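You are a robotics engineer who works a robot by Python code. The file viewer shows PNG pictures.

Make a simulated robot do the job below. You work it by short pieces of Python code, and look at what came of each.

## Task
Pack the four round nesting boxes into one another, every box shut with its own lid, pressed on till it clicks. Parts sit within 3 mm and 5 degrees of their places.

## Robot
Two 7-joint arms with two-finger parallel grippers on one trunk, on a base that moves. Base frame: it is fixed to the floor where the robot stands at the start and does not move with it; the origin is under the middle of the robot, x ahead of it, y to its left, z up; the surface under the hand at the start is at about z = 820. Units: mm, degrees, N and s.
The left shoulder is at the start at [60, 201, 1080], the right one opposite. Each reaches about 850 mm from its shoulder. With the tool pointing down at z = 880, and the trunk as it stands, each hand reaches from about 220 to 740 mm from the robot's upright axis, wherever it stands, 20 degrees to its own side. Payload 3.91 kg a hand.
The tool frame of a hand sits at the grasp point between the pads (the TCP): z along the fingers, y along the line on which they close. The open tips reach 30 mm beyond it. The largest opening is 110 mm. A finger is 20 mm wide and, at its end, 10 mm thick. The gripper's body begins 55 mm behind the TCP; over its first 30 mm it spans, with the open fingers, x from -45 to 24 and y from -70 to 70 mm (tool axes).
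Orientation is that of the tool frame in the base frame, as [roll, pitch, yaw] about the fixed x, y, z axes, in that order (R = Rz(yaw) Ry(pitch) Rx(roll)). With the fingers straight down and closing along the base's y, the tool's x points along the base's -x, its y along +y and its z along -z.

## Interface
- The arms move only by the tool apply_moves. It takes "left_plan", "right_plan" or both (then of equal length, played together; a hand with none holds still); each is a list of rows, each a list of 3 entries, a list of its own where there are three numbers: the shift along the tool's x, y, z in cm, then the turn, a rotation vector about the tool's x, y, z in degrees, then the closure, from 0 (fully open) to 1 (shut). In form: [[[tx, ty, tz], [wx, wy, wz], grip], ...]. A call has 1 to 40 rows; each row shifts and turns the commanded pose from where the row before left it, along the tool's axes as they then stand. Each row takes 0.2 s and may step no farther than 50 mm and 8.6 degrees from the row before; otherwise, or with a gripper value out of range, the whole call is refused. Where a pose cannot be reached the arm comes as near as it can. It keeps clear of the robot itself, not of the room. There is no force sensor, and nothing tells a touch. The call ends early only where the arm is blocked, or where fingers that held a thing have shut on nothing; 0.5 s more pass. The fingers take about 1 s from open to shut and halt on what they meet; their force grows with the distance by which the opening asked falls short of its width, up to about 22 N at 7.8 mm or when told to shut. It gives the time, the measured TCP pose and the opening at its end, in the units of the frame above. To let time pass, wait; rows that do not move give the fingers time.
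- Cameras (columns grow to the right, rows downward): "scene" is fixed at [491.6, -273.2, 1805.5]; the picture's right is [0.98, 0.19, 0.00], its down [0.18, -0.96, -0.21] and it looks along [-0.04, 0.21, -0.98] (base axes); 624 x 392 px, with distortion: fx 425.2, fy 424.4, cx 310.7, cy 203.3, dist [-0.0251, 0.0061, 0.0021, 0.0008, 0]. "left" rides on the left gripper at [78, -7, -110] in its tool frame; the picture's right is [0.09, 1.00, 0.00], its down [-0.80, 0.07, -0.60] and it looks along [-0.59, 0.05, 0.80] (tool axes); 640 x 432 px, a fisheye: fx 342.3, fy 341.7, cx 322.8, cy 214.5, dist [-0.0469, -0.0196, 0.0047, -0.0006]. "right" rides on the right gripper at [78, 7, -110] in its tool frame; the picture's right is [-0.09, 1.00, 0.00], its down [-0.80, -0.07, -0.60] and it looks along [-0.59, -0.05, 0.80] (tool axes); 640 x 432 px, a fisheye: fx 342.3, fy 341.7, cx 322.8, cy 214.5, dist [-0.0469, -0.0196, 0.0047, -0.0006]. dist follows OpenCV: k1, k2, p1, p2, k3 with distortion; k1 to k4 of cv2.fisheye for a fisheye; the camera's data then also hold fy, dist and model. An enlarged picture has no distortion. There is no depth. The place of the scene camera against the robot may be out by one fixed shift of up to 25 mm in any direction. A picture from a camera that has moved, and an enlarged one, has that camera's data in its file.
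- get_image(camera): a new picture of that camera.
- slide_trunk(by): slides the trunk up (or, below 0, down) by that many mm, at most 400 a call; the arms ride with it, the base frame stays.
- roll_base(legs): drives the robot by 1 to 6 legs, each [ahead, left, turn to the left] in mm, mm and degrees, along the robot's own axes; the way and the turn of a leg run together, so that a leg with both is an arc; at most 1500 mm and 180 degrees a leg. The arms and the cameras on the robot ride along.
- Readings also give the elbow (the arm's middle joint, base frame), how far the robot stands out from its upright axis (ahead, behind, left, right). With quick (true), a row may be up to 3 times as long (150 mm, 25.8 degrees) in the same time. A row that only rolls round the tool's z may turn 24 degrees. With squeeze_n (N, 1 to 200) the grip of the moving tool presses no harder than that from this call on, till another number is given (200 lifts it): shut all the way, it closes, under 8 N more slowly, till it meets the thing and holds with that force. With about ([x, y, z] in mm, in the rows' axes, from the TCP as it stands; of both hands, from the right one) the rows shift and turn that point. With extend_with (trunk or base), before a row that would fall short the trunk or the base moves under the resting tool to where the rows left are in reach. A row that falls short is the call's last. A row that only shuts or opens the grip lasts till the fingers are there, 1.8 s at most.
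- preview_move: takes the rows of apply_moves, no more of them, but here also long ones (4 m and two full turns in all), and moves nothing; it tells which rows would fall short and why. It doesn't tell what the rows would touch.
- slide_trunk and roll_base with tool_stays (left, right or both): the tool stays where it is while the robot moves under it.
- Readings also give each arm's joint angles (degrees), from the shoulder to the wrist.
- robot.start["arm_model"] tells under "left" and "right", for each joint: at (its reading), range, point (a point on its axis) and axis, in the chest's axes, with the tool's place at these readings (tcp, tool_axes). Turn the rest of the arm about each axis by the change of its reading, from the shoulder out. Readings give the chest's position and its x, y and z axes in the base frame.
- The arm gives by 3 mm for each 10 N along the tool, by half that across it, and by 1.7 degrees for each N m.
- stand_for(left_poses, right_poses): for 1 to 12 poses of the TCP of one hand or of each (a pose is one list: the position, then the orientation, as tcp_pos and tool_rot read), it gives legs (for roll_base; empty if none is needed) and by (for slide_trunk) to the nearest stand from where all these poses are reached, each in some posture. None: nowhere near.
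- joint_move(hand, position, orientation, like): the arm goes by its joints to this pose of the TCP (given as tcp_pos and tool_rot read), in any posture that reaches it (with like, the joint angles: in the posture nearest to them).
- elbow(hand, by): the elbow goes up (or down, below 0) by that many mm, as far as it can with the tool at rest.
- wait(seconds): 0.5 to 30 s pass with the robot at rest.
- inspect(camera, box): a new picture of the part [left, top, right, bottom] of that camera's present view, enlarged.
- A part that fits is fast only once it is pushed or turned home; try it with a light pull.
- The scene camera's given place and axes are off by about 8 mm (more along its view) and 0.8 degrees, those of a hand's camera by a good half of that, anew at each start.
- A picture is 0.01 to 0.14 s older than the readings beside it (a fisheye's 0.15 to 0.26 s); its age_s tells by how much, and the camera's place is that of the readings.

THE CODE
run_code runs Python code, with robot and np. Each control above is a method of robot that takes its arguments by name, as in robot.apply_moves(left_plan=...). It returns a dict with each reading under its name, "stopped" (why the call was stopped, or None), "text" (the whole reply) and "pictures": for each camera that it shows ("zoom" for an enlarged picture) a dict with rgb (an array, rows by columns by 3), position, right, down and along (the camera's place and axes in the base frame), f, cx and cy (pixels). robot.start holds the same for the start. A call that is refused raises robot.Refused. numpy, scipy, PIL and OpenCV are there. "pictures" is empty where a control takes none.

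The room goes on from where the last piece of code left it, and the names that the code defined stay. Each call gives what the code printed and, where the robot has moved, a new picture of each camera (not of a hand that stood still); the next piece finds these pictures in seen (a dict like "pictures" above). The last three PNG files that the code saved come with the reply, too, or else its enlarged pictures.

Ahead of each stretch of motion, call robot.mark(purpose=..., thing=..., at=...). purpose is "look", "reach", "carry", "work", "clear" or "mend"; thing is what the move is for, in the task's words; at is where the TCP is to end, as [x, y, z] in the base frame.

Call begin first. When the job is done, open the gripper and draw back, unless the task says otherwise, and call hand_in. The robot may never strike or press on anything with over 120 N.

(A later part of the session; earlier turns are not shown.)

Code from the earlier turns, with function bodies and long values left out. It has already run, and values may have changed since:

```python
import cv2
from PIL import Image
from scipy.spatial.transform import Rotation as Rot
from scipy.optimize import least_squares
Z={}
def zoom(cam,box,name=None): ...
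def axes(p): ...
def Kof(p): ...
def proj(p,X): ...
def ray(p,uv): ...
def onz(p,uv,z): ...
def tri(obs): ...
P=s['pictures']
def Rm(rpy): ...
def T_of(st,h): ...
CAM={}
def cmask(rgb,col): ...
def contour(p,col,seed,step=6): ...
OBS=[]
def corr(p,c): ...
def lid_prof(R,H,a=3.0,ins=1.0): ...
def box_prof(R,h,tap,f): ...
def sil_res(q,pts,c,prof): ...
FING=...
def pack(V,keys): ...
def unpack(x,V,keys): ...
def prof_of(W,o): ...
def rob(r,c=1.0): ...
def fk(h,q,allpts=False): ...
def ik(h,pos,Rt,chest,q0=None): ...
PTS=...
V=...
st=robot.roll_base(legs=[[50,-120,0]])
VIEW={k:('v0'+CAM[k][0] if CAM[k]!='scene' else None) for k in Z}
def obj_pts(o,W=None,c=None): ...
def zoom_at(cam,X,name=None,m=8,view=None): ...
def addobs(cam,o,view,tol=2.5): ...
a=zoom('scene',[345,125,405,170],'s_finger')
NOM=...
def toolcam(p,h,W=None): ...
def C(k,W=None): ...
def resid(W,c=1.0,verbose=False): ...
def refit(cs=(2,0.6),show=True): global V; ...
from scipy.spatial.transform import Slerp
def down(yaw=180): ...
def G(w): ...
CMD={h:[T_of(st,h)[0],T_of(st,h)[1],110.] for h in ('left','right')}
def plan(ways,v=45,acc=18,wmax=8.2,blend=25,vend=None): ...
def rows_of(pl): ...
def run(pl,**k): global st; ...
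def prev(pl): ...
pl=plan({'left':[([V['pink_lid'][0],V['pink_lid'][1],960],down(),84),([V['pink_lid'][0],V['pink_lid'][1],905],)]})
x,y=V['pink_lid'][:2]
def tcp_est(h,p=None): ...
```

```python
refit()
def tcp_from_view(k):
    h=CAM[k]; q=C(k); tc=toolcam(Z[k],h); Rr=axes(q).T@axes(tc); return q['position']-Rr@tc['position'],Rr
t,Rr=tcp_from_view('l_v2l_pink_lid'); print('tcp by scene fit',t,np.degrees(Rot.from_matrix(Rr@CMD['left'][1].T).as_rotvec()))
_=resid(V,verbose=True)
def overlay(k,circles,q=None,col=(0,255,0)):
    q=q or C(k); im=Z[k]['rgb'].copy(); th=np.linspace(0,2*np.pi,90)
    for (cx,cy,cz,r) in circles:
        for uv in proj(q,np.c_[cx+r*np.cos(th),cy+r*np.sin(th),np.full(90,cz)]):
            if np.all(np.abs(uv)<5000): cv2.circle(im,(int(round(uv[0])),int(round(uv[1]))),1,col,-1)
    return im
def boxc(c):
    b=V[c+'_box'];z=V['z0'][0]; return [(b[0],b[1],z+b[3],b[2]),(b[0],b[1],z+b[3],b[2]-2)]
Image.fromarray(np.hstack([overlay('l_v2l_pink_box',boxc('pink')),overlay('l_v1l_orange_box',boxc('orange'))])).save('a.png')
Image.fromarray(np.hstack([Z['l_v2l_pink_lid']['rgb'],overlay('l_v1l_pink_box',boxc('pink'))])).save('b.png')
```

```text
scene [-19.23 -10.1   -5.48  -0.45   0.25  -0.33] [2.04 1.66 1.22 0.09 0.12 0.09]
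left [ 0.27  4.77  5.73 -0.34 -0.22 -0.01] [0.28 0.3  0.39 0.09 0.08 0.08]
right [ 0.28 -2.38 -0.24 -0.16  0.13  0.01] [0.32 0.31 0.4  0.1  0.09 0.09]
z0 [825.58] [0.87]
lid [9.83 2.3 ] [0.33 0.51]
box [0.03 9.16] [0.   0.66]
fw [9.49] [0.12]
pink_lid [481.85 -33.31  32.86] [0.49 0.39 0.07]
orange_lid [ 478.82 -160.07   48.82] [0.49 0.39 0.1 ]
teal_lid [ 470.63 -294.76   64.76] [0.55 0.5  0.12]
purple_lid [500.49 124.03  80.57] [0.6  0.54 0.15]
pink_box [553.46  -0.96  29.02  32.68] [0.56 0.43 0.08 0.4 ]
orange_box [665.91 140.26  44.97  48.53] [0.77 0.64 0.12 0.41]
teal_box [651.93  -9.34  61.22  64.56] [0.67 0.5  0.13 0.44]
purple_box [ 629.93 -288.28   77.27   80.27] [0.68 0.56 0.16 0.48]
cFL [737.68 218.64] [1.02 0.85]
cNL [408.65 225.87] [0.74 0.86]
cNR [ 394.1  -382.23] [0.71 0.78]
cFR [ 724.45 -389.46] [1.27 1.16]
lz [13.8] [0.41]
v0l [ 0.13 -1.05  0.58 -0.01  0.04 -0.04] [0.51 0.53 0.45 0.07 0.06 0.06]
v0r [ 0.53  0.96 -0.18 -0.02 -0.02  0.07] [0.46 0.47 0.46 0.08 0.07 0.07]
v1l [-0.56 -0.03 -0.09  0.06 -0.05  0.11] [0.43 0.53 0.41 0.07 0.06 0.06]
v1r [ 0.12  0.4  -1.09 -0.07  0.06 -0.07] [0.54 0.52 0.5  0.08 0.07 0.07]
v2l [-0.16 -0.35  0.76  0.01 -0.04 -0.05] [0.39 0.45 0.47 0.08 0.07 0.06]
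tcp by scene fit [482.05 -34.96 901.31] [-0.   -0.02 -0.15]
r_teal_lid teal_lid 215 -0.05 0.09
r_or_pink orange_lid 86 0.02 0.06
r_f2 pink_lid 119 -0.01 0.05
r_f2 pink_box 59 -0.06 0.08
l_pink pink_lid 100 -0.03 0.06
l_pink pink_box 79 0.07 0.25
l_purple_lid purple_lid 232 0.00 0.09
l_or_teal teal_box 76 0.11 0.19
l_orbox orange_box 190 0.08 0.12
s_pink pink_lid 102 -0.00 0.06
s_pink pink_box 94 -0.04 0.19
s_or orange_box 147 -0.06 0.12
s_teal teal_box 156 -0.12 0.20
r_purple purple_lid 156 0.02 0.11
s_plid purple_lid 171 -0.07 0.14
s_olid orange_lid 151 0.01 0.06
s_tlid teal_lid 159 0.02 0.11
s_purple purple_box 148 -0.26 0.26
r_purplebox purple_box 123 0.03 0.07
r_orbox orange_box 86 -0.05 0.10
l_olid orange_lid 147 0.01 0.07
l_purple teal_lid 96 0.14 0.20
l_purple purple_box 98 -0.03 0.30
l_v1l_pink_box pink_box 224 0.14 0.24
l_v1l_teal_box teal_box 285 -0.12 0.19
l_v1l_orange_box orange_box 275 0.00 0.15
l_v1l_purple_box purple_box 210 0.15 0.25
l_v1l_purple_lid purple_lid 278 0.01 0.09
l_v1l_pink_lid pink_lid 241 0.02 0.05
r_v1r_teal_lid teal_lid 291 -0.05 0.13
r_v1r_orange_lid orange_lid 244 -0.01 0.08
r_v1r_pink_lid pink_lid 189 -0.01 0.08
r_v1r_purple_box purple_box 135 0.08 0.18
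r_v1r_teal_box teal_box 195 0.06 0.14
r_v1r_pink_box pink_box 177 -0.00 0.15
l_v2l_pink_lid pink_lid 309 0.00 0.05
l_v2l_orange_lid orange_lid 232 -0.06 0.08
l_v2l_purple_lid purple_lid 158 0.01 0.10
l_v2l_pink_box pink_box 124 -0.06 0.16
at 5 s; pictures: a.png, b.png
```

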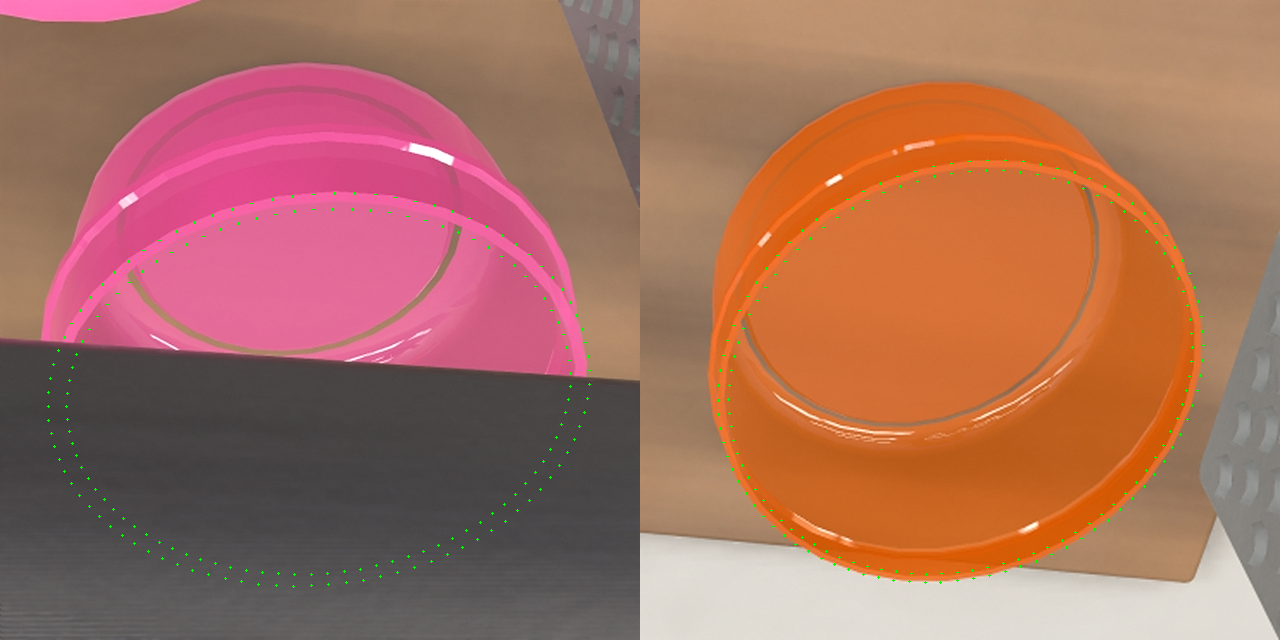

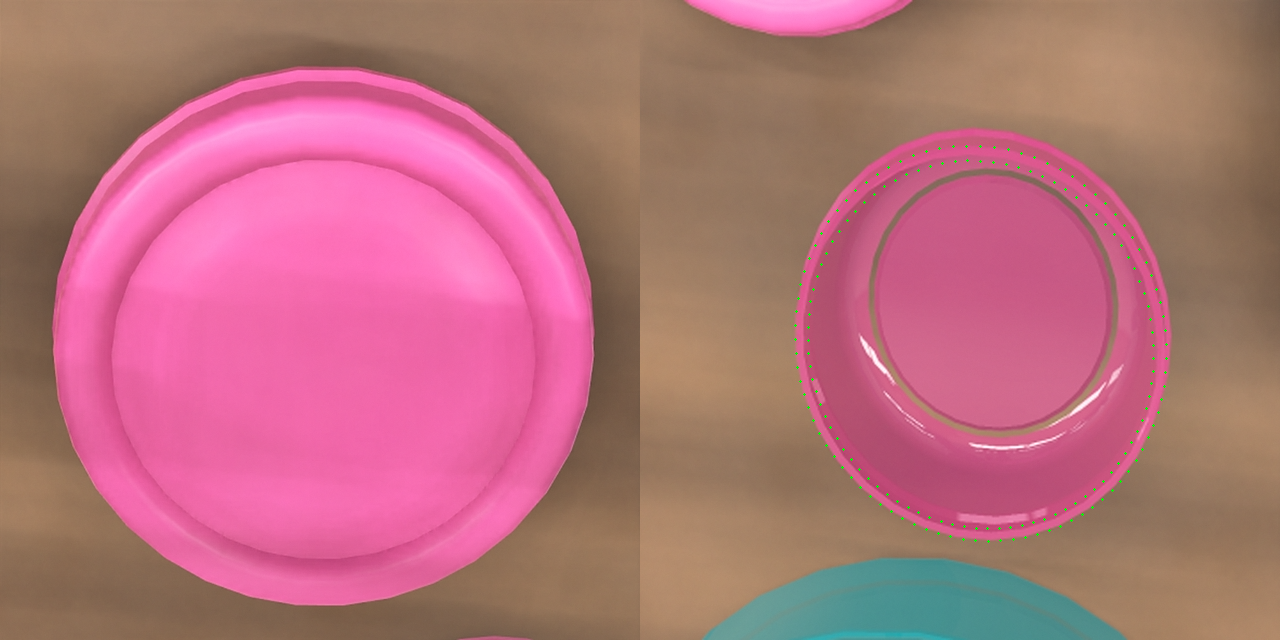

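```python
def onplane(q,uv,ax,val):
    d=ray(q,uv);o=np.array(q['position']);return o+d*((val-o[ax])/d[:,ax])[:,None]
q=toolcam(Z['r_f2'],'right')
print(onplane(q,[(115,158),(148,156),(190,152),(212,160),(228,175),(260,222),(295,275),(310,287),(378,294),(440,365)],0,9.5))
q=toolcam(Z['l_f2'],'left')
print(onplane(q,[(163,155),(197,157),(235,160),(258,175),(290,215),(335,285),(350,300),(422,317)],0,9.5))
X=np.array([t+Rr@np.array([a,b,c]) for a in (-12,12) for b in (-42,-58) for c in (-5,32)])
a=zoom_at('right',X,m=4)
X=np.array([t+Rr@np.array([a_,b,c]) for a_ in (-12,12) for b in (-42,-58) for c in (-5,32)])
b=zoom_at('left',X,m=2)
Image.fromarray(np.hstack([a['rgb'],b['rgb']])).save('a.png')
```

```text
[[ 9.5  55.27 30.11]
 [ 9.5  58.53 29.98]
 [ 9.5  62.76 30.12]
 [ 9.5  64.24 28.02]
 [ 9.5  64.65 24.6 ]
 [ 9.5  64.28 14.94]
 [ 9.5  63.82  5.21]
 [ 9.5  64.29  3.07]
 [ 9.5  69.25  1.16]
 [ 9.5  69.45 -9.86]]
[[ 9.5  54.78 30.07]
 [ 9.5  58.3  30.25]
 [ 9.5  62.18 30.28]
 [ 9.5  63.45 27.21]
 [ 9.5  63.63 18.98]
 [ 9.5  62.85  6.05]
 [ 9.5  63.2   3.6 ]
 [ 9.5  68.68  1.62]]
at 5 s; pictures: a.png
```

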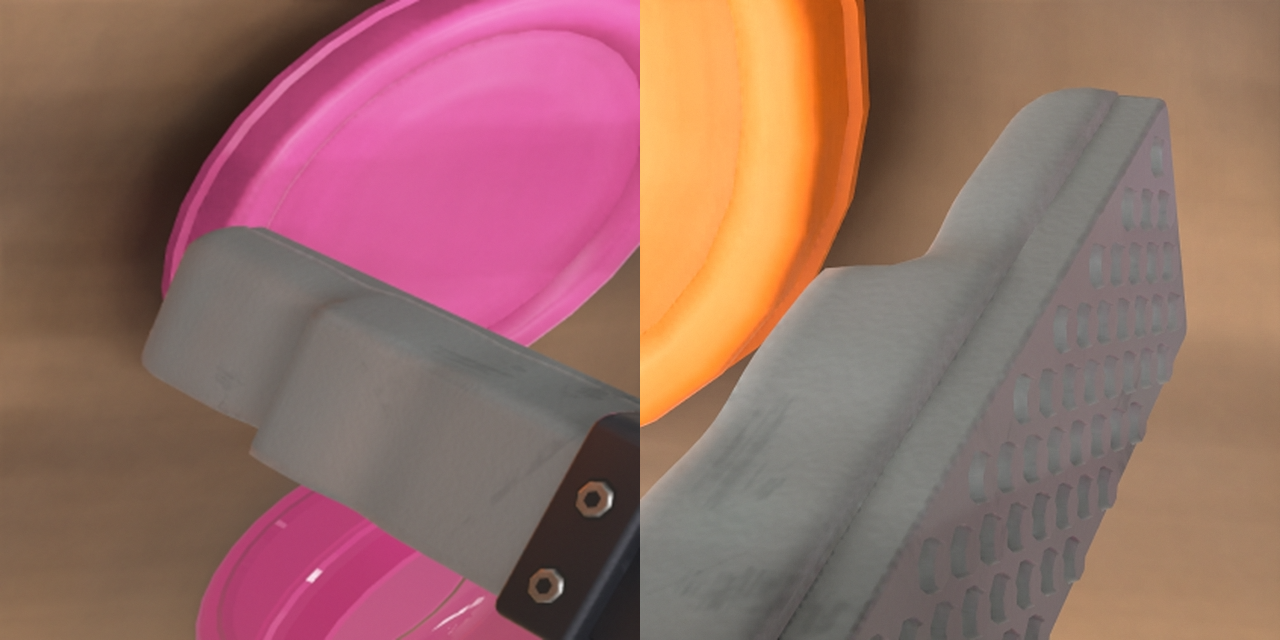

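```python
CMD['left'][0]=t.copy()
def hold(h,w,n=1): return {h:[[CMD[h][0],CMD[h][1],float(w)]]*n}
def then(pl,w,n=1):
    return {h:ps+[[ps[-1][0],ps[-1][1],ps[-1][2] if w is None else float(w)]]*n for h,ps in pl.items()}
x,y=V['pink_lid'][:2]
run(then(plan({'left':[([x,y,871.3],down(),76)]},acc=10),0,1))
def lid_pts(col,c):
    return obj_pts(col+'_lid',c=c)
def fit_lid(q,z,col,c0,tilt=False,tol=4,fixz=False):
    pr=prof_of(V,col+'_lid'); pts=contour(z,col,proj(q,np.array(c0)+[0,0,9])[0],step=4)
    def f(x,c):
        qq=q
        if tilt:
            Rt=Rot.from_rotvec(np.radians([x[3],x[4],0])).as_matrix(); qq=dict(q); qq['position']=Rt.T@(q['position']-x[:3])+x[:3]
            qq['right'],qq['down'],qq['along']=axes(q)@Rt
        return np.r_[rob(sil_res(qq,pts,x[:3],pr),c),(x[2]-c0[2])*(100 if fixz else 0)]
    x=np.r_[c0,0,0] if tilt else np.array(c0,float)
    for c in (tol,1,0.3): so=least_squares(f,x,args=(c,)); x=so.x
    print('lid',col,x,'n',len(pts),'inl',(abs(so.fun)<0.3).sum(),'med %.2f'%np.median(abs(so.fun)))
    return x
def cam_at(p,h,t,Rr):
    tc=toolcam(p,h); q=dict(p); q['position']=t+Rr@tc['position']; q['right'],q['down'],q['along']=axes(tc)@Rr.T; return q
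c0=np.r_[x,y,839.4]
z=zoom_at('left',lid_pts('pink',c0),'l_hold1',m=25); q=cam_at(z,'left',*CMD['left'][:2])
c=fit_lid(q,z,'pink',c0); print('lid rel tcp',c-CMD['left'][0]); fit_lid(q,z,'pink',c0,True); tcp_est('left')
Image.fromarray(z['rgb']).save('a.png')
```

```text
t 6.7 left 5 cmd [481.85 -33.31 871.3 ] err [ 0.25  2.41 -2.5 ] rot err [ 0.1  0.2 -0.2] w 65.2 / 0.0
lid pink [483.24 -33.35 838.88] n 263 inl 264 med 0.05
lid rel tcp [  1.39  -0.04 -32.42]
lid pink [483.28 -33.36 838.8    0.32  -0.14] n 263 inl 264 med 0.05
left reading [482.1 -30.9 868.8] by cam [481.16 -31.68 872.26] cmd [481.85 -33.31 871.3 ]
at 7 s; pictures: scene, left, a.png
```

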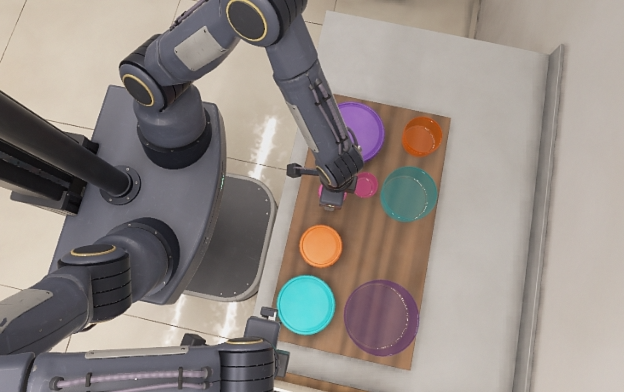

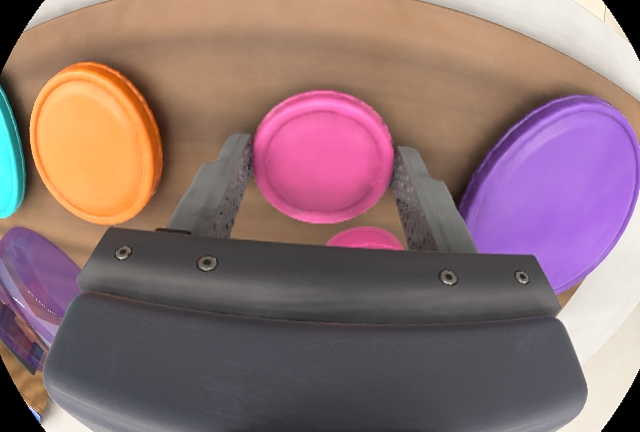

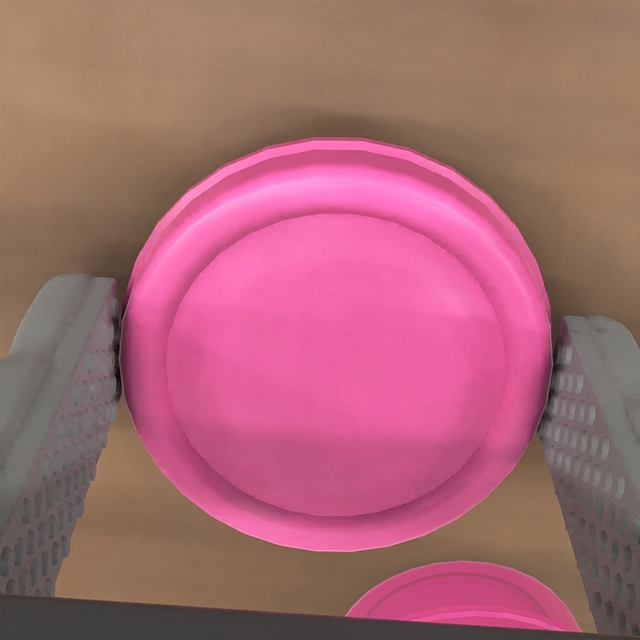

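```python
def cen(o): return np.array([V[o][0],V[o][1],V['z0'][0]+(V['lz'][0] if o.endswith('lid') else 0)])
def locate(h,objs,tol=5):
    t0,R0=tcp_est(h); data=[]
    for o in objs:
        try:
            X=obj_pts(o); z=zoom_at(h,X,'tmp_'+h+o); q=cam_at(z,h,t0,R0); pts=contour(z,o.split('_')[0],proj(q,X.mean(0))[0],step=5)
            r=sil_res(q,pts,cen(o),prof_of(V,o)); pts=pts[abs(r)<tol]
            if len(pts)>15: data.append((o,z,pts))
        except Exception as e: print(o,'fail',str(e)[:60])
    def f(x,c):
        Rr=Rot.from_rotvec(np.radians(x[3:])).as_matrix()@R0
        return np.concatenate([rob(sil_res(cam_at(z,h,t0+x[:3],Rr),pts,cen(o),prof_of(V,o)),c)/0.2*np.sqrt(12/len(pts)) for o,z,pts in data]+[x[:3]/1.0,x[3:]/0.08])
    x=np.zeros(6)
    for c in (2,0.4): so=least_squares(f,x,args=(c,)); x=so.x
    Rr=Rot.from_rotvec(np.radians(x[3:])).as_matrix()@R0
    print(' located',t0+x[:3],'minus cmd',t0+x[:3]-CMD[h][0],'sd',np.sqrt(np.diag(np.linalg.inv(so.jac.T@so.jac)))[:3],'rot',np.degrees(Rot.from_matrix(Rr@CMD[h][1].T).as_rotvec()),[(o,len(p)) for o,z,p in data])
    return t0+x[:3],Rr
locate('left',['orange_lid','purple_lid'])
p=CMD['left'][0]; bx,by=V['pink_box'][:2]
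robot.mark(purpose='carry',thing='pink lid',at=[float(bx-1),float(by),885])
run(plan({'left':[([p[0],p[1],921],),([bx-1.0,by,918],)]},v=35,acc=14,blend=18))
t,Rr=locate('left',['orange_lid','purple_lid'])
c0=t+np.array([1.4,0,-32.4])
z=zoom_at('left',np.r_[lid_pts('pink',c0),obj_pts('pink_box')],'l_hold2',m=15)
z2=zoom_at('right',np.r_[lid_pts('pink',c0),obj_pts('pink_box'),obj_pts('pink_lid')],'r_hold2',m=4)
Image.fromarray(np.hstack([z['rgb'],z2['rgb']])).save('a.png')
```

```text
left reading [482.1 -30.9 868.8] by cam [481.16 -31.68 872.26] cmd [481.85 -33.31 871.3 ]
 located [480.85 -31.51 871.85] minus cmd [-1.    1.8   0.55] sd [0.08 0.13 0.06] rot [ 0.03  0.17 -0.16] [('orange_lid', 222), ('purple_lid', 180)]
t 8.5 left 7 cmd [552.46  -0.96 918.  ] err [-1.86  2.86 -1.4 ] rot err [ 0.1  0.2 -0.1] w 65.2 / 0.0
left reading [550.6   1.9 916.6] by cam [550.88   1.73 918.19] cmd [552.46  -0.96 918.  ]
 located [550.66   2.08 918.39] minus cmd [-1.8   3.04  0.39] sd [0.13 0.14 0.1 ] rot [ 0.05  0.26 -0.23] [('orange_lid', 189), ('purple_lid', 199)]
at 9 s; pictures: scene, left, a.png
```

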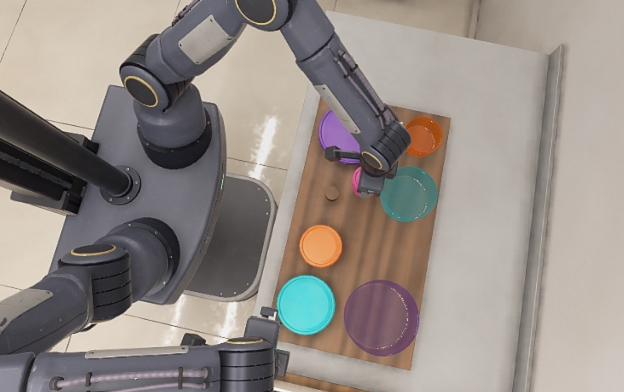

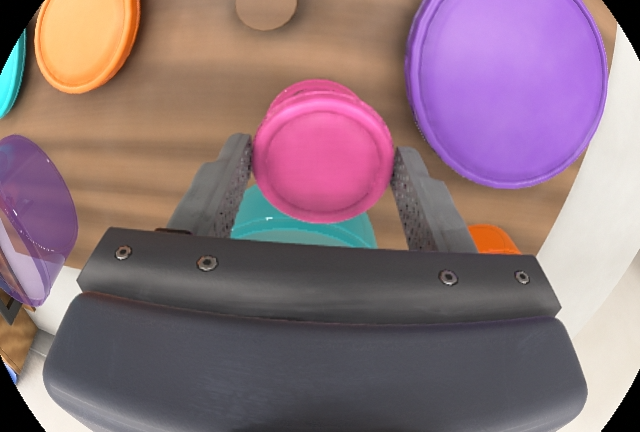

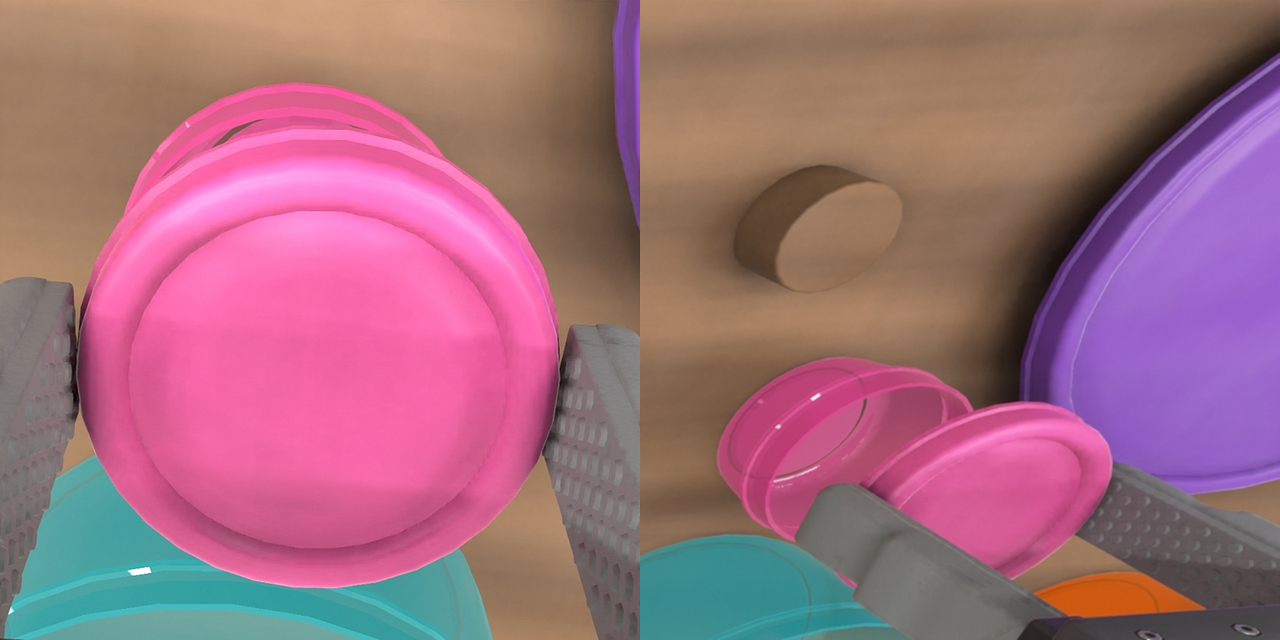

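```python
CMD['left'][0]=t.copy();CMD['left'][1]=Rr
run(plan({'left':[([bx-1.4,by,893.5],down())]},v=20,acc=8))
t,Rr=locate('left',['orange_lid','purple_lid'])
c0=t+np.array([1.4,0,-32.4])
z=zoom_at('left',np.r_[lid_pts('pink',c0),obj_pts('pink_box')],'l_hold2',m=15)
c=fit_lid(cam_at(z,'left',t,Rr),z,'pink',c0,tol=1); print(c-t,'box',bx,by,V['z0']+V['pink_box'][3])
z2=zoom_at('right',np.r_[lid_pts('pink',c0),obj_pts('pink_box')],'r_hold2',m=4)
Image.fromarray(np.hstack([z['rgb'],z2['rgb']])).save('a.png')
```

```text
t 9.6 left 4 cmd [552.06  -0.96 893.5 ] err [ 1.24 -1.04 -2.2 ] rot err [-0.1 -0.2  0.3] w 65.2 / 0.0
left reading [553.3  -2.  891.3] by cam [552.01  -2.05 893.72] cmd [552.06  -0.96 893.5 ]
 located [552.47  -1.32 894.89] minus cmd [ 0.41 -0.36  1.39] sd [0.11 0.13 0.09] rot [-0.29 -0.16  0.26] [('orange_lid', 229), ('purple_lid', 227)]
lid pink [553.71  -1.52 862.73] n 309 inl 251 med 0.09
[  1.24  -0.2  -32.16] box 553.4601394006058 -0.9600546548788143 [858.26]
at 10 s; pictures: scene, left, a.png
```

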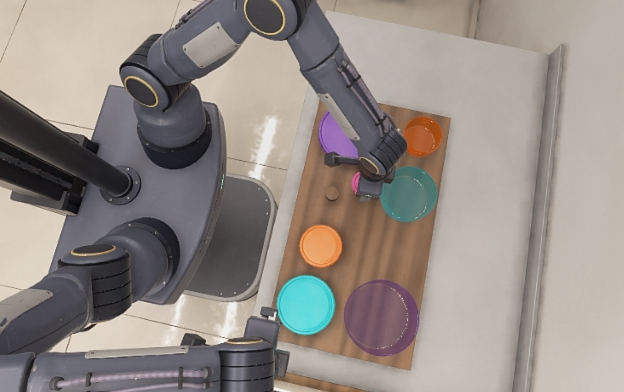

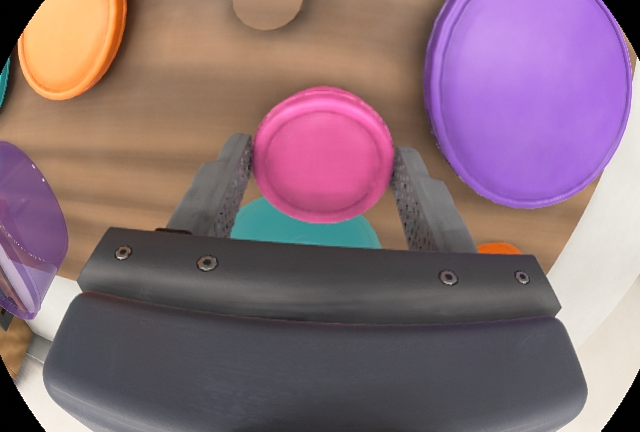

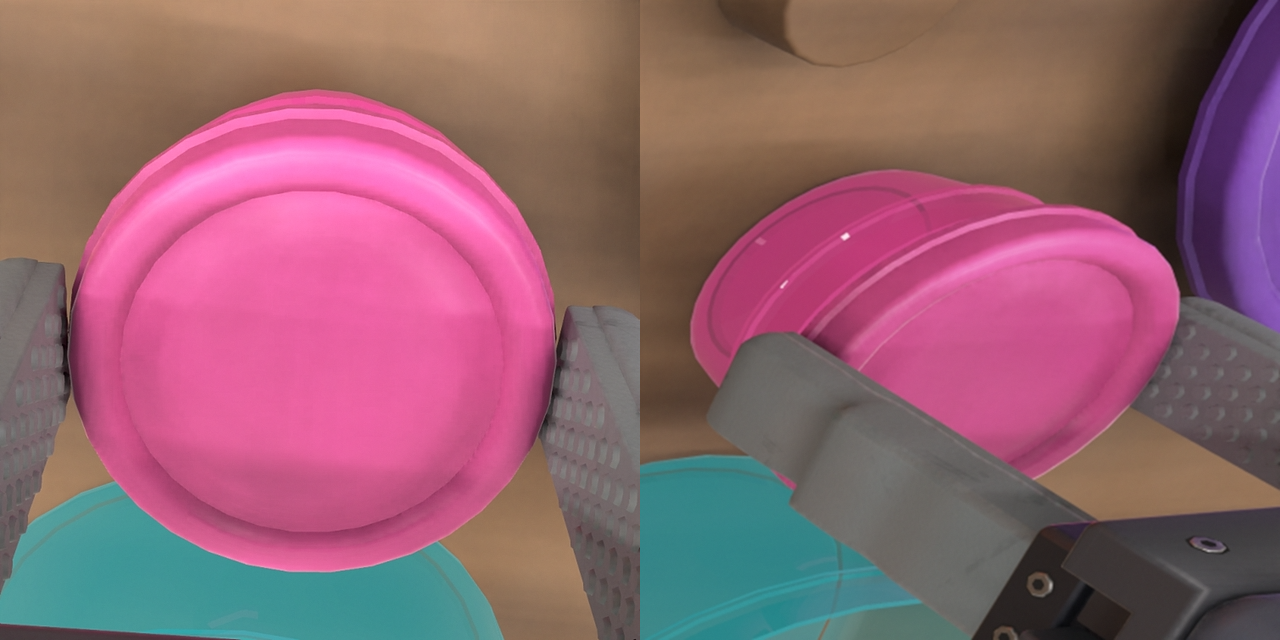

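```python
p=CMD['left'][0].copy()
robot.mark(purpose='work',thing='pink lid',at=[float(p[0]),float(p[1]),883])
run(plan({'left':[(p+[0,0.2,-19],)]},v=6,acc=4))
def check_lid(col,objs,off,h='left',other='right'):
    t,Rr=locate(h,objs); c0=t+np.array(off)
    X=np.r_[lid_pts(col,c0),lid_pts(col,c0-[0,0,V[col+'_box'][3]-7])]
    z=zoom_at(h,X,'hold',m=15)
    c=fit_lid(cam_at(z,h,t,Rr),z,col,c0,tol=1); print('lid-tcp',c-t)
    z2=zoom_at(other,X,'hold_o',m=4)
    im=np.zeros((640,1280,3),np.uint8); im[:,:640]=z['rgb']; r=z2['rgb']; im[:r.shape[0],640:640+r.shape[1]]=r
    Image.fromarray(im).save('a.png')
    return t,Rr,c
t,Rr,c=check_lid('pink',['orange_lid','purple_lid'],[1.3,0,-32.2])
```

```text
t 10.9 left 5 cmd [552.06  -0.76 874.5 ] err [ 2.34 -1.54  7.8 ] rot err [-0.1 -0.6  0.5] w 65.2 / 0.0
left reading [554.4  -2.3 882.3] by cam [554.01  -2.4  882.45] cmd [552.06  -0.76 874.5 ]
 located [553.15  -1.65 883.71] minus cmd [ 1.09 -0.89  9.21] sd [0.1  0.12 0.09] rot [-0.22 -0.56  0.31] [('orange_lid', 233), ('purple_lid', 244)]
lid pink [554.78  -1.75 851.37] n 303 inl 304 med 0.05
lid-tcp [  1.63  -0.1  -32.34]
at 11 s; pictures: scene, left, a.png
```

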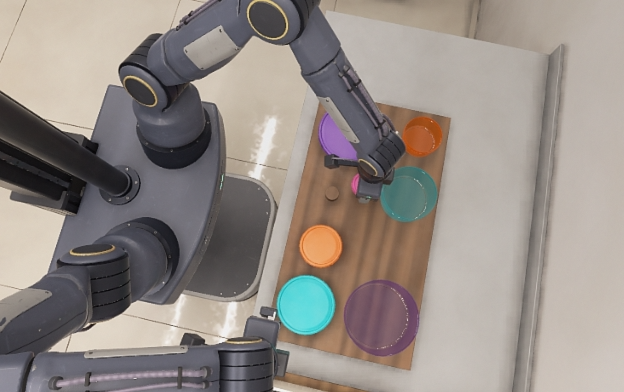

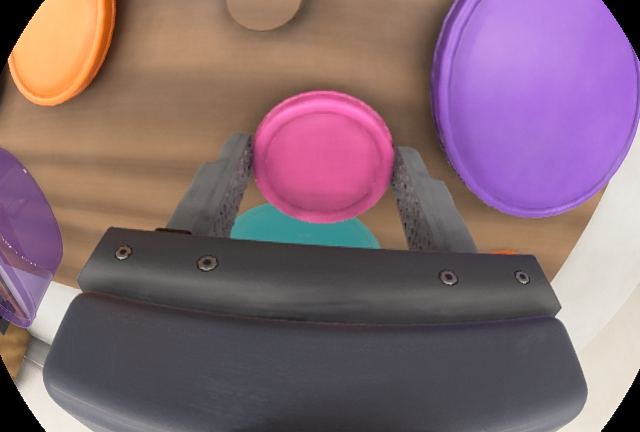

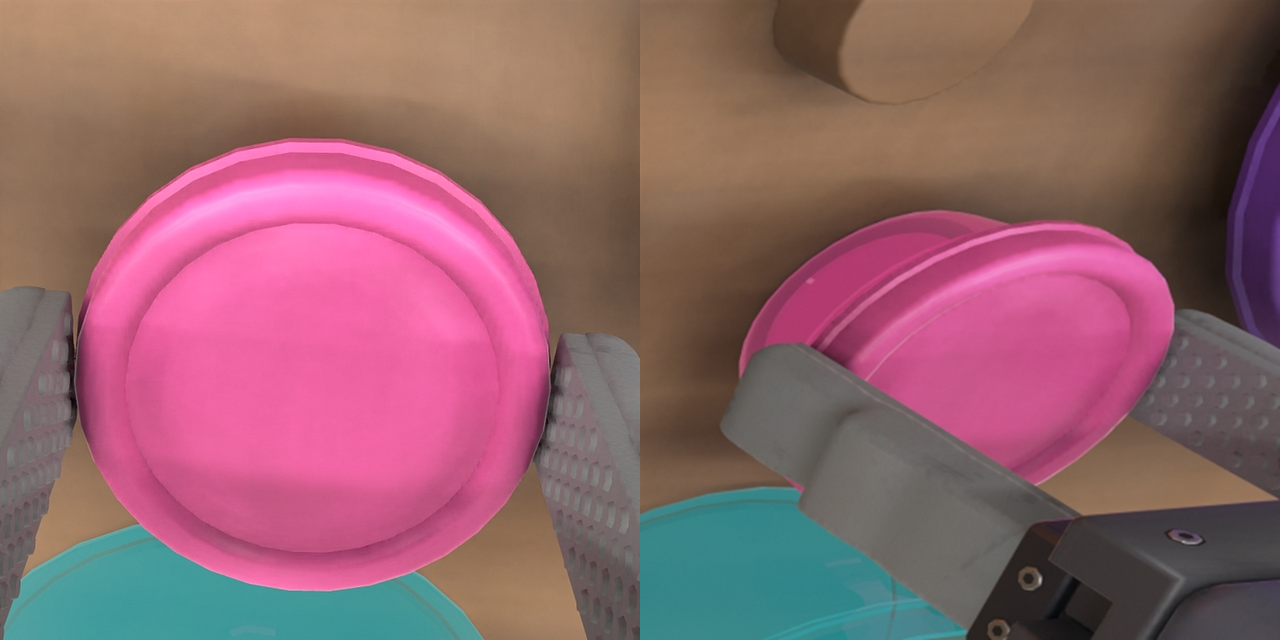

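```python
p=CMD['left'][0].copy()
robot.mark(purpose='work',thing='pink box',at=[float(p[0]),float(p[1]),912])
run(plan({'left':[(p+[0,0,36],)]},v=25,acc=10))
t,Rr,c=check_lid('pink',['orange_lid','purple_lid'],[1.3,0,-32.2])
```

```text
t 12.1 left 4 cmd [552.06  -0.76 910.5 ] err [ 0.04 -1.94 -2.9 ] rot err [-0.2 -0.1  0.3] w 65.1 / 0.0
left reading [552.1  -2.7 907.6] by cam [552.6   -3.79 909.11] cmd [552.06  -0.76 910.5 ]
 located [552.24  -2.88 909.2 ] minus cmd [ 0.18 -2.12 -1.3 ] sd [0.12 0.13 0.1 ] rot [-0.3  -0.18  0.26] [('orange_lid', 207), ('purple_lid', 211)]
lid pink [553.59  -3.09 877.26] n 295 inl 295 med 0.04
lid-tcp [  1.35  -0.21 -31.94]
at 12 s; pictures: scene, left, a.png
```

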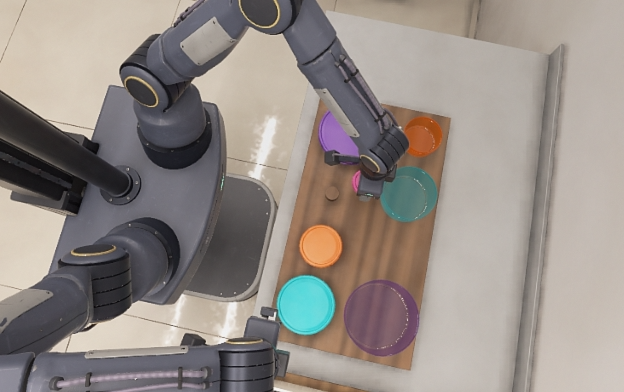

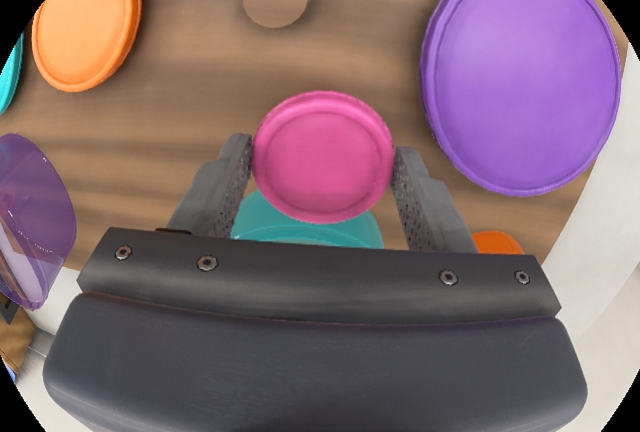

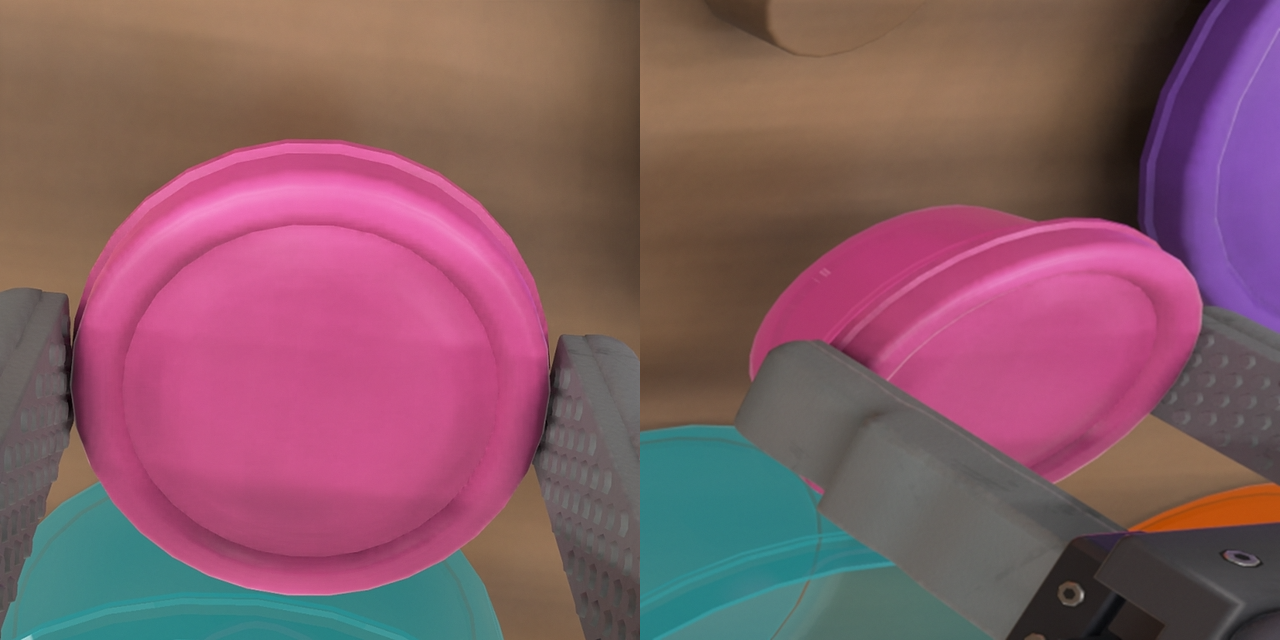

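```python
ox,oy=V['orange_box'][:2]; p=CMD['left'][0].copy()
robot.mark(purpose='carry',thing='pink box',at=[float(ox-1.3),float(oy),905])
run(plan({'left':[([p[0],p[1]+3,965],),([ox-1.4,oy,962],),([ox-1.4,oy,912],)]},v=40,acc=14,vend=9,blend=22))
t,Rr,c=check_lid('pink',['purple_lid','teal_box','orange_lid'],[1.3,0,-32.0])
def fit_box(data,col,c0,fixz=True):
    pr=prof_of(V,col+'_box')
    def f(x,c): return np.concatenate([rob(sil_res(q,pts,x,pr),c) for q,pts in data]+[[(x[2]-c0[2])*(100 if fixz else 0)]])
    x=np.array(c0,float)
    for c in (2,0.5): so=least_squares(f,x,args=(c,)); x=so.x
    print('box',col,x,'n',len(so.fun),'inl',(abs(so.fun)<0.4).sum(),'med %.2f'%np.median(abs(so.fun)))
    return x
z=zoom_at('left',obj_pts('orange_box'),'tmp',m=12); q=cam_at(z,'left',t,Rr)
pts=contour(z,'orange',proj(q,cen('orange_box')+[-44,0,44])[0],step=4)
b=fit_box([(q,pts)],'orange',cen('orange_box')); print('model',cen('orange_box'),'lid-box',c-b)
Image.fromarray(overlay('tmp',boxc('orange'),q)).save('b.png')
# depth of the bead under the rim, and height of the peg
q=C('l_v2l_pink_box'); print([onplane(q,[uv],0,V['pink_box'][0]-29)[0] for uv in [(335,192),(330,143),(330,131)]])
```

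```text
t 14.9 left 11 cmd [664.51 140.26 912.  ] err [ 2.29  0.64 -0.2 ] rot err [-0.2 -0.1  0.3] w 65.1 / 0.0
left reading [666.8 140.9 911.8] by cam [665.3  140.64 913.01] cmd [664.51 140.26 912.  ]
purple_lid fail -16 is not a number from 0 to 432
orange_lid fail max() iterable argument is empty
 located [665.5  140.98 912.71] minus cmd [0.99 0.72 0.71] sd [0.24 0.2  0.27] rot [-0.21 -0.17  0.3 ] [('teal_box', 177)]
lid pink [666.85 140.8  880.74] n 294 inl 295 med 0.05
lid-tcp [  1.35  -0.18 -31.97]
box orange [665.86 140.07 825.58] n 191 inl 123 med 0.30
model [665.91 140.26 825.58] lid-box [ 0.99  0.73 55.15]
[array([524.46,  -3.93, 858.32]), array([524.46,  -3.49, 850.05]), array([524.46,  -3.25, 847.92])]
at 15 s; pictures: scene, left, a.png, b.png
```

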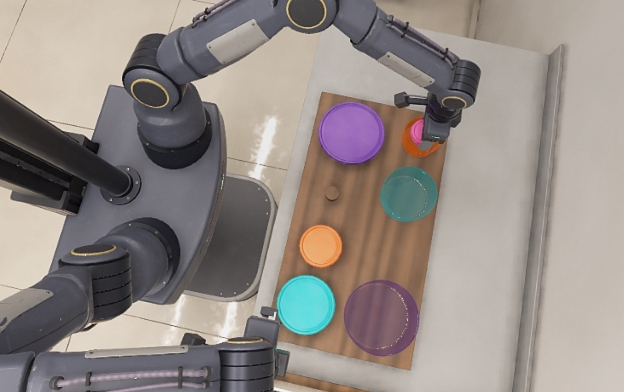

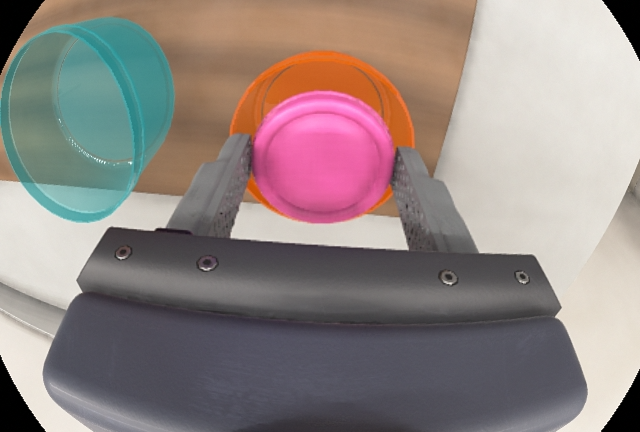

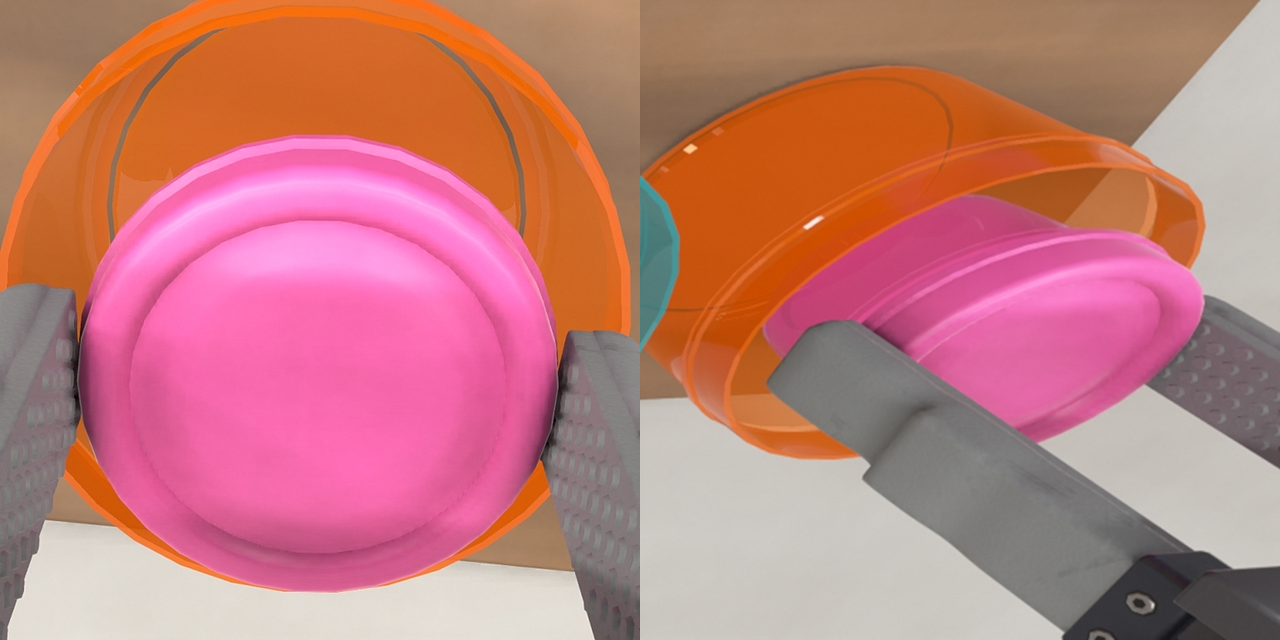

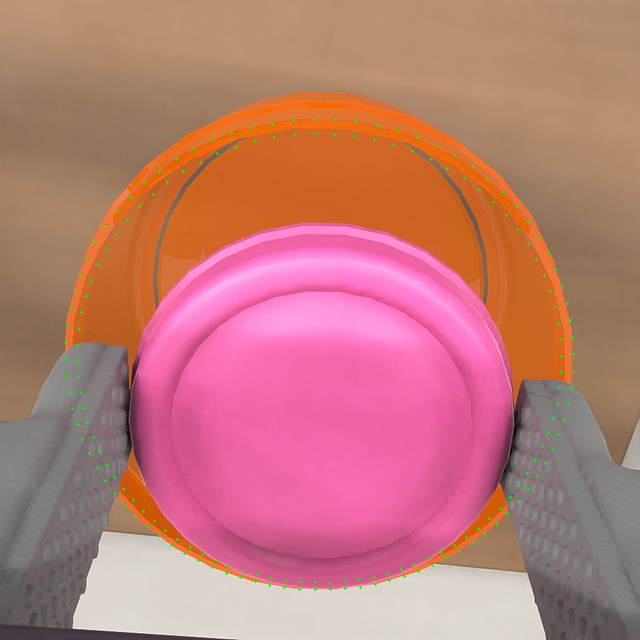

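```python
p=CMD['left'][0].copy()
run(plan({'left':[(p+[-1.0,-0.7,-8.3],)]},v=6,acc=4))
t,Rr,c=check_lid('pink',['teal_box','orange_box'],[1.3,0,-32.0])
print('lid-box',c-cen('orange_box'),'tips over rim',t[2]-30-V['z0'][0]-V['orange_box'][3])
X=np.array([[482+a,-33+b_,z_] for a in (-18,18) for b_ in (-18,18) for z_ in (825,848)])
zp=zoom_at('right',X,'r_peg',m=6,view='v1r'); zs=zoom_at('scene',X,'s_peg',m=6)
pg=[(V['pink_lid'][0],V['pink_lid'][1],z_,16.5) for z_ in (825.6,846.4)]
im=np.zeros((640,1280,3),np.uint8); im[:,:640]=overlay('r_peg',pg); im[:388,640:1264]=overlay('s_peg',pg); Image.fromarray(im).save('b.png')
```

```text
t 15.7 left 3 cmd [663.51 139.56 903.7 ] err [2.09 0.84 1.7 ] rot err [-0.1 -0.5  0.3] w 65.1 / 0.0
left reading [665.6 140.4 905.4] by cam [664.77 139.95 905.16] cmd [663.51 139.56 903.7 ]
 located [664.21 139.55 906.84] minus cmd [ 0.7  -0.01  3.14] sd [0.13 0.12 0.23] rot [-0.14 -0.37  0.28] [('teal_box', 180), ('orange_box', 149)]
lid pink [665.61 139.42 875.05] n 293 inl 294 med 0.04
lid-tcp [  1.4   -0.12 -31.79]
lid-box [-0.3  -0.84 49.47] tips over rim 2.72706811597007
at 16 s; pictures: scene, left, a.png, b.png
```

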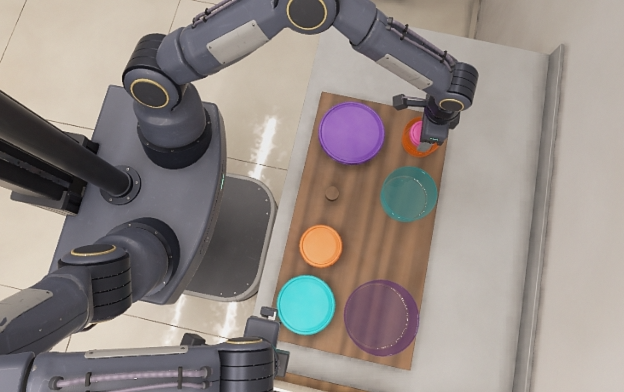

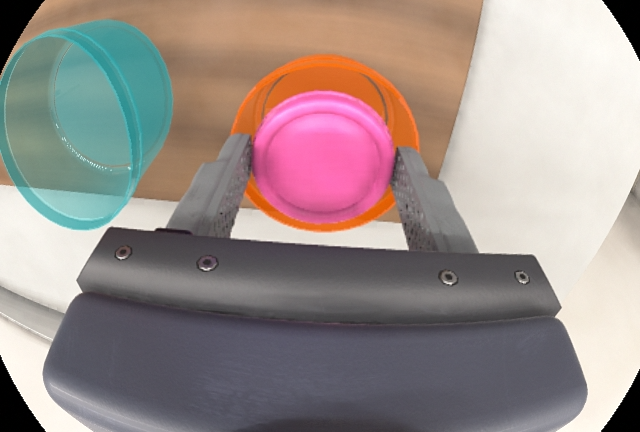

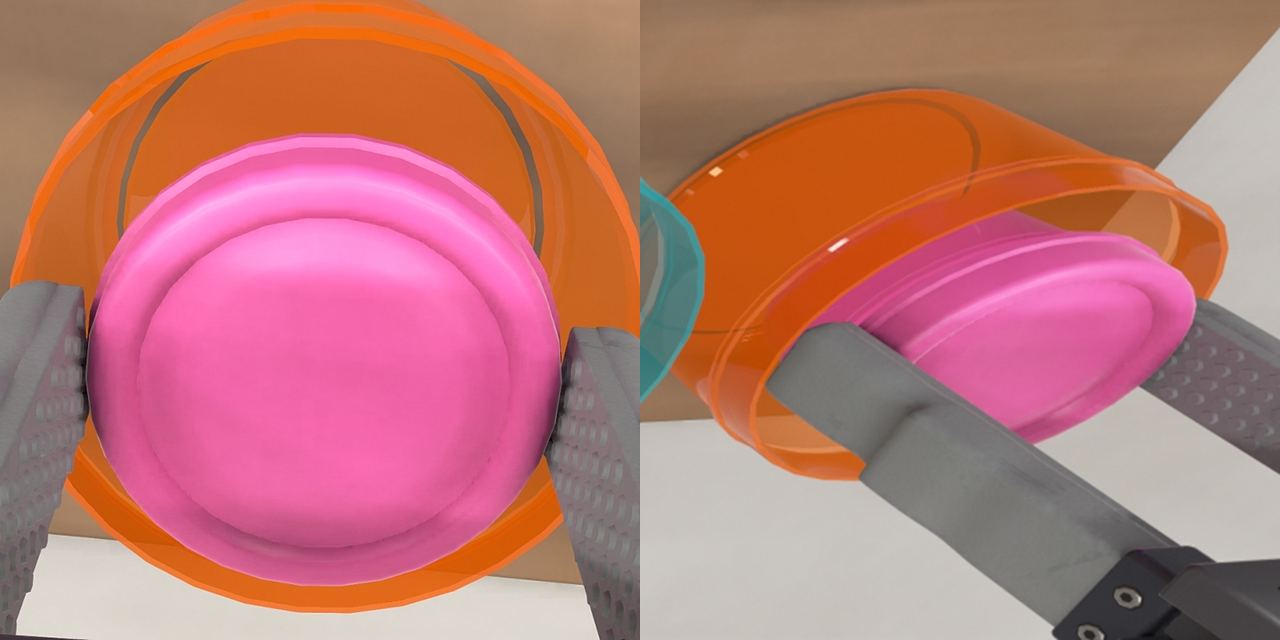

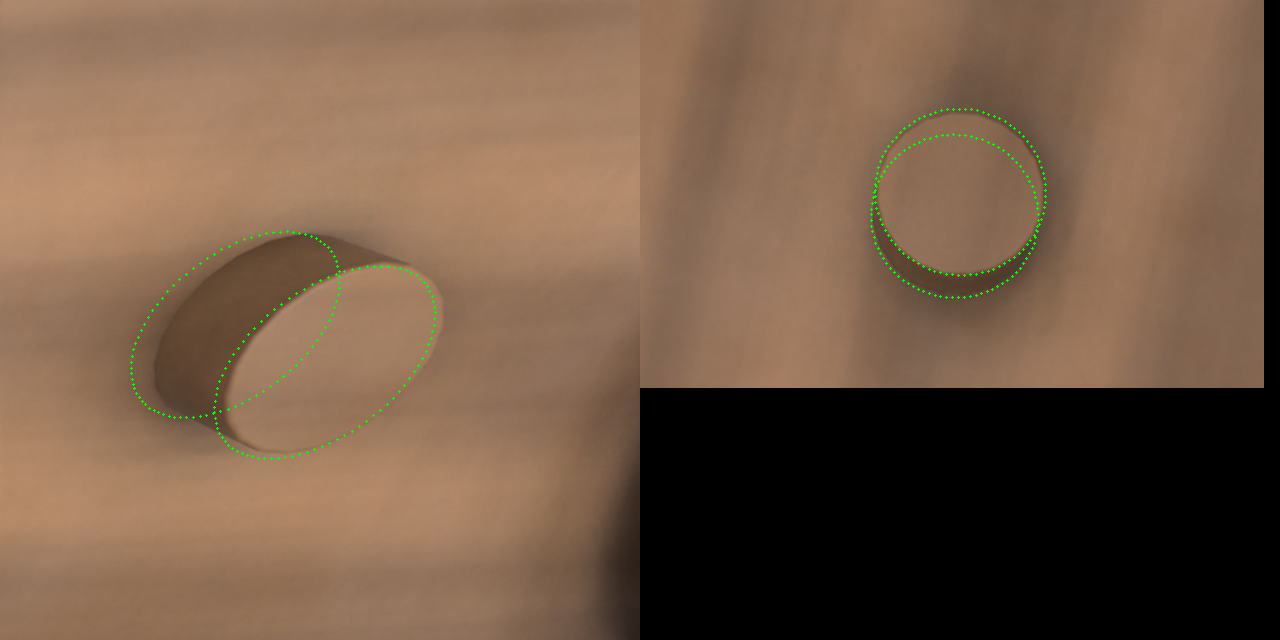

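```python
p=CMD['left'][0].copy()
run(then(then(plan({'left':[(p+[0,0.6,-2.0],)]},v=6,acc=4),None,1),71,1))
def inner_off(inner,outer,objs,h='left',zfl=None):
    t,Rr=locate(h,objs); b0=cen(outer+'_box'); c0=b0+[0,0,V[inner+'_box'][3]-7+2.5]
    z=zoom_at(h,obj_pts(outer+'_box'),'tmp',m=12); q=cam_at(z,h,t,Rr)
    c=fit_lid(q,z,inner,c0,tol=3); print(h,'lid-box',c-b0)
    zs=zoom_at('scene',obj_pts(outer+'_box'),'tmps',m=6); qs=C('tmps')
    try: c2=fit_lid(qs,zs,inner,c,tol=2,fixz=True); print('scene lid-box',c2-b0)
    except Exception as e: print(e)
    im=np.zeros((640,1280,3),np.uint8); im[:,:640]=overlay('tmp',boxc(outer),q); im[:388,640:1264]=overlay('tmps',boxc(outer)); Image.fromarray(im).save('a.png')
    return t,Rr,c
t,Rr,c=inner_off('pink','orange',['teal_box','orange_box'])
```

```text
t 17.0 left 4 cmd [663.51 140.16 901.7 ] err [1.79 0.04 3.6 ] rot err [-0.1 -0.5  0.3] w 69.9 / 71.0
left reading [665.3 140.2 905.3] by cam [664.47 139.74 905.06] cmd [663.51 140.16 901.7 ]
 located [664.31 137.88 906.34] minus cmd [ 0.8  -2.29  4.64] sd [0.14 0.14 0.16] rot [-0.04 -0.42  0.15] [('teal_box', 179), ('orange_box', 235)]
lid pink [665.83 137.86 855.82] n 240 inl 241 med 0.04
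left lid-box [-0.07 -2.4  30.24]
lid pink [665.31 139.2  855.82] n 64 inl 58 med 0.10
scene lid-box [-0.59 -1.06 30.24]
at 17 s; pictures: scene, left, a.png
```

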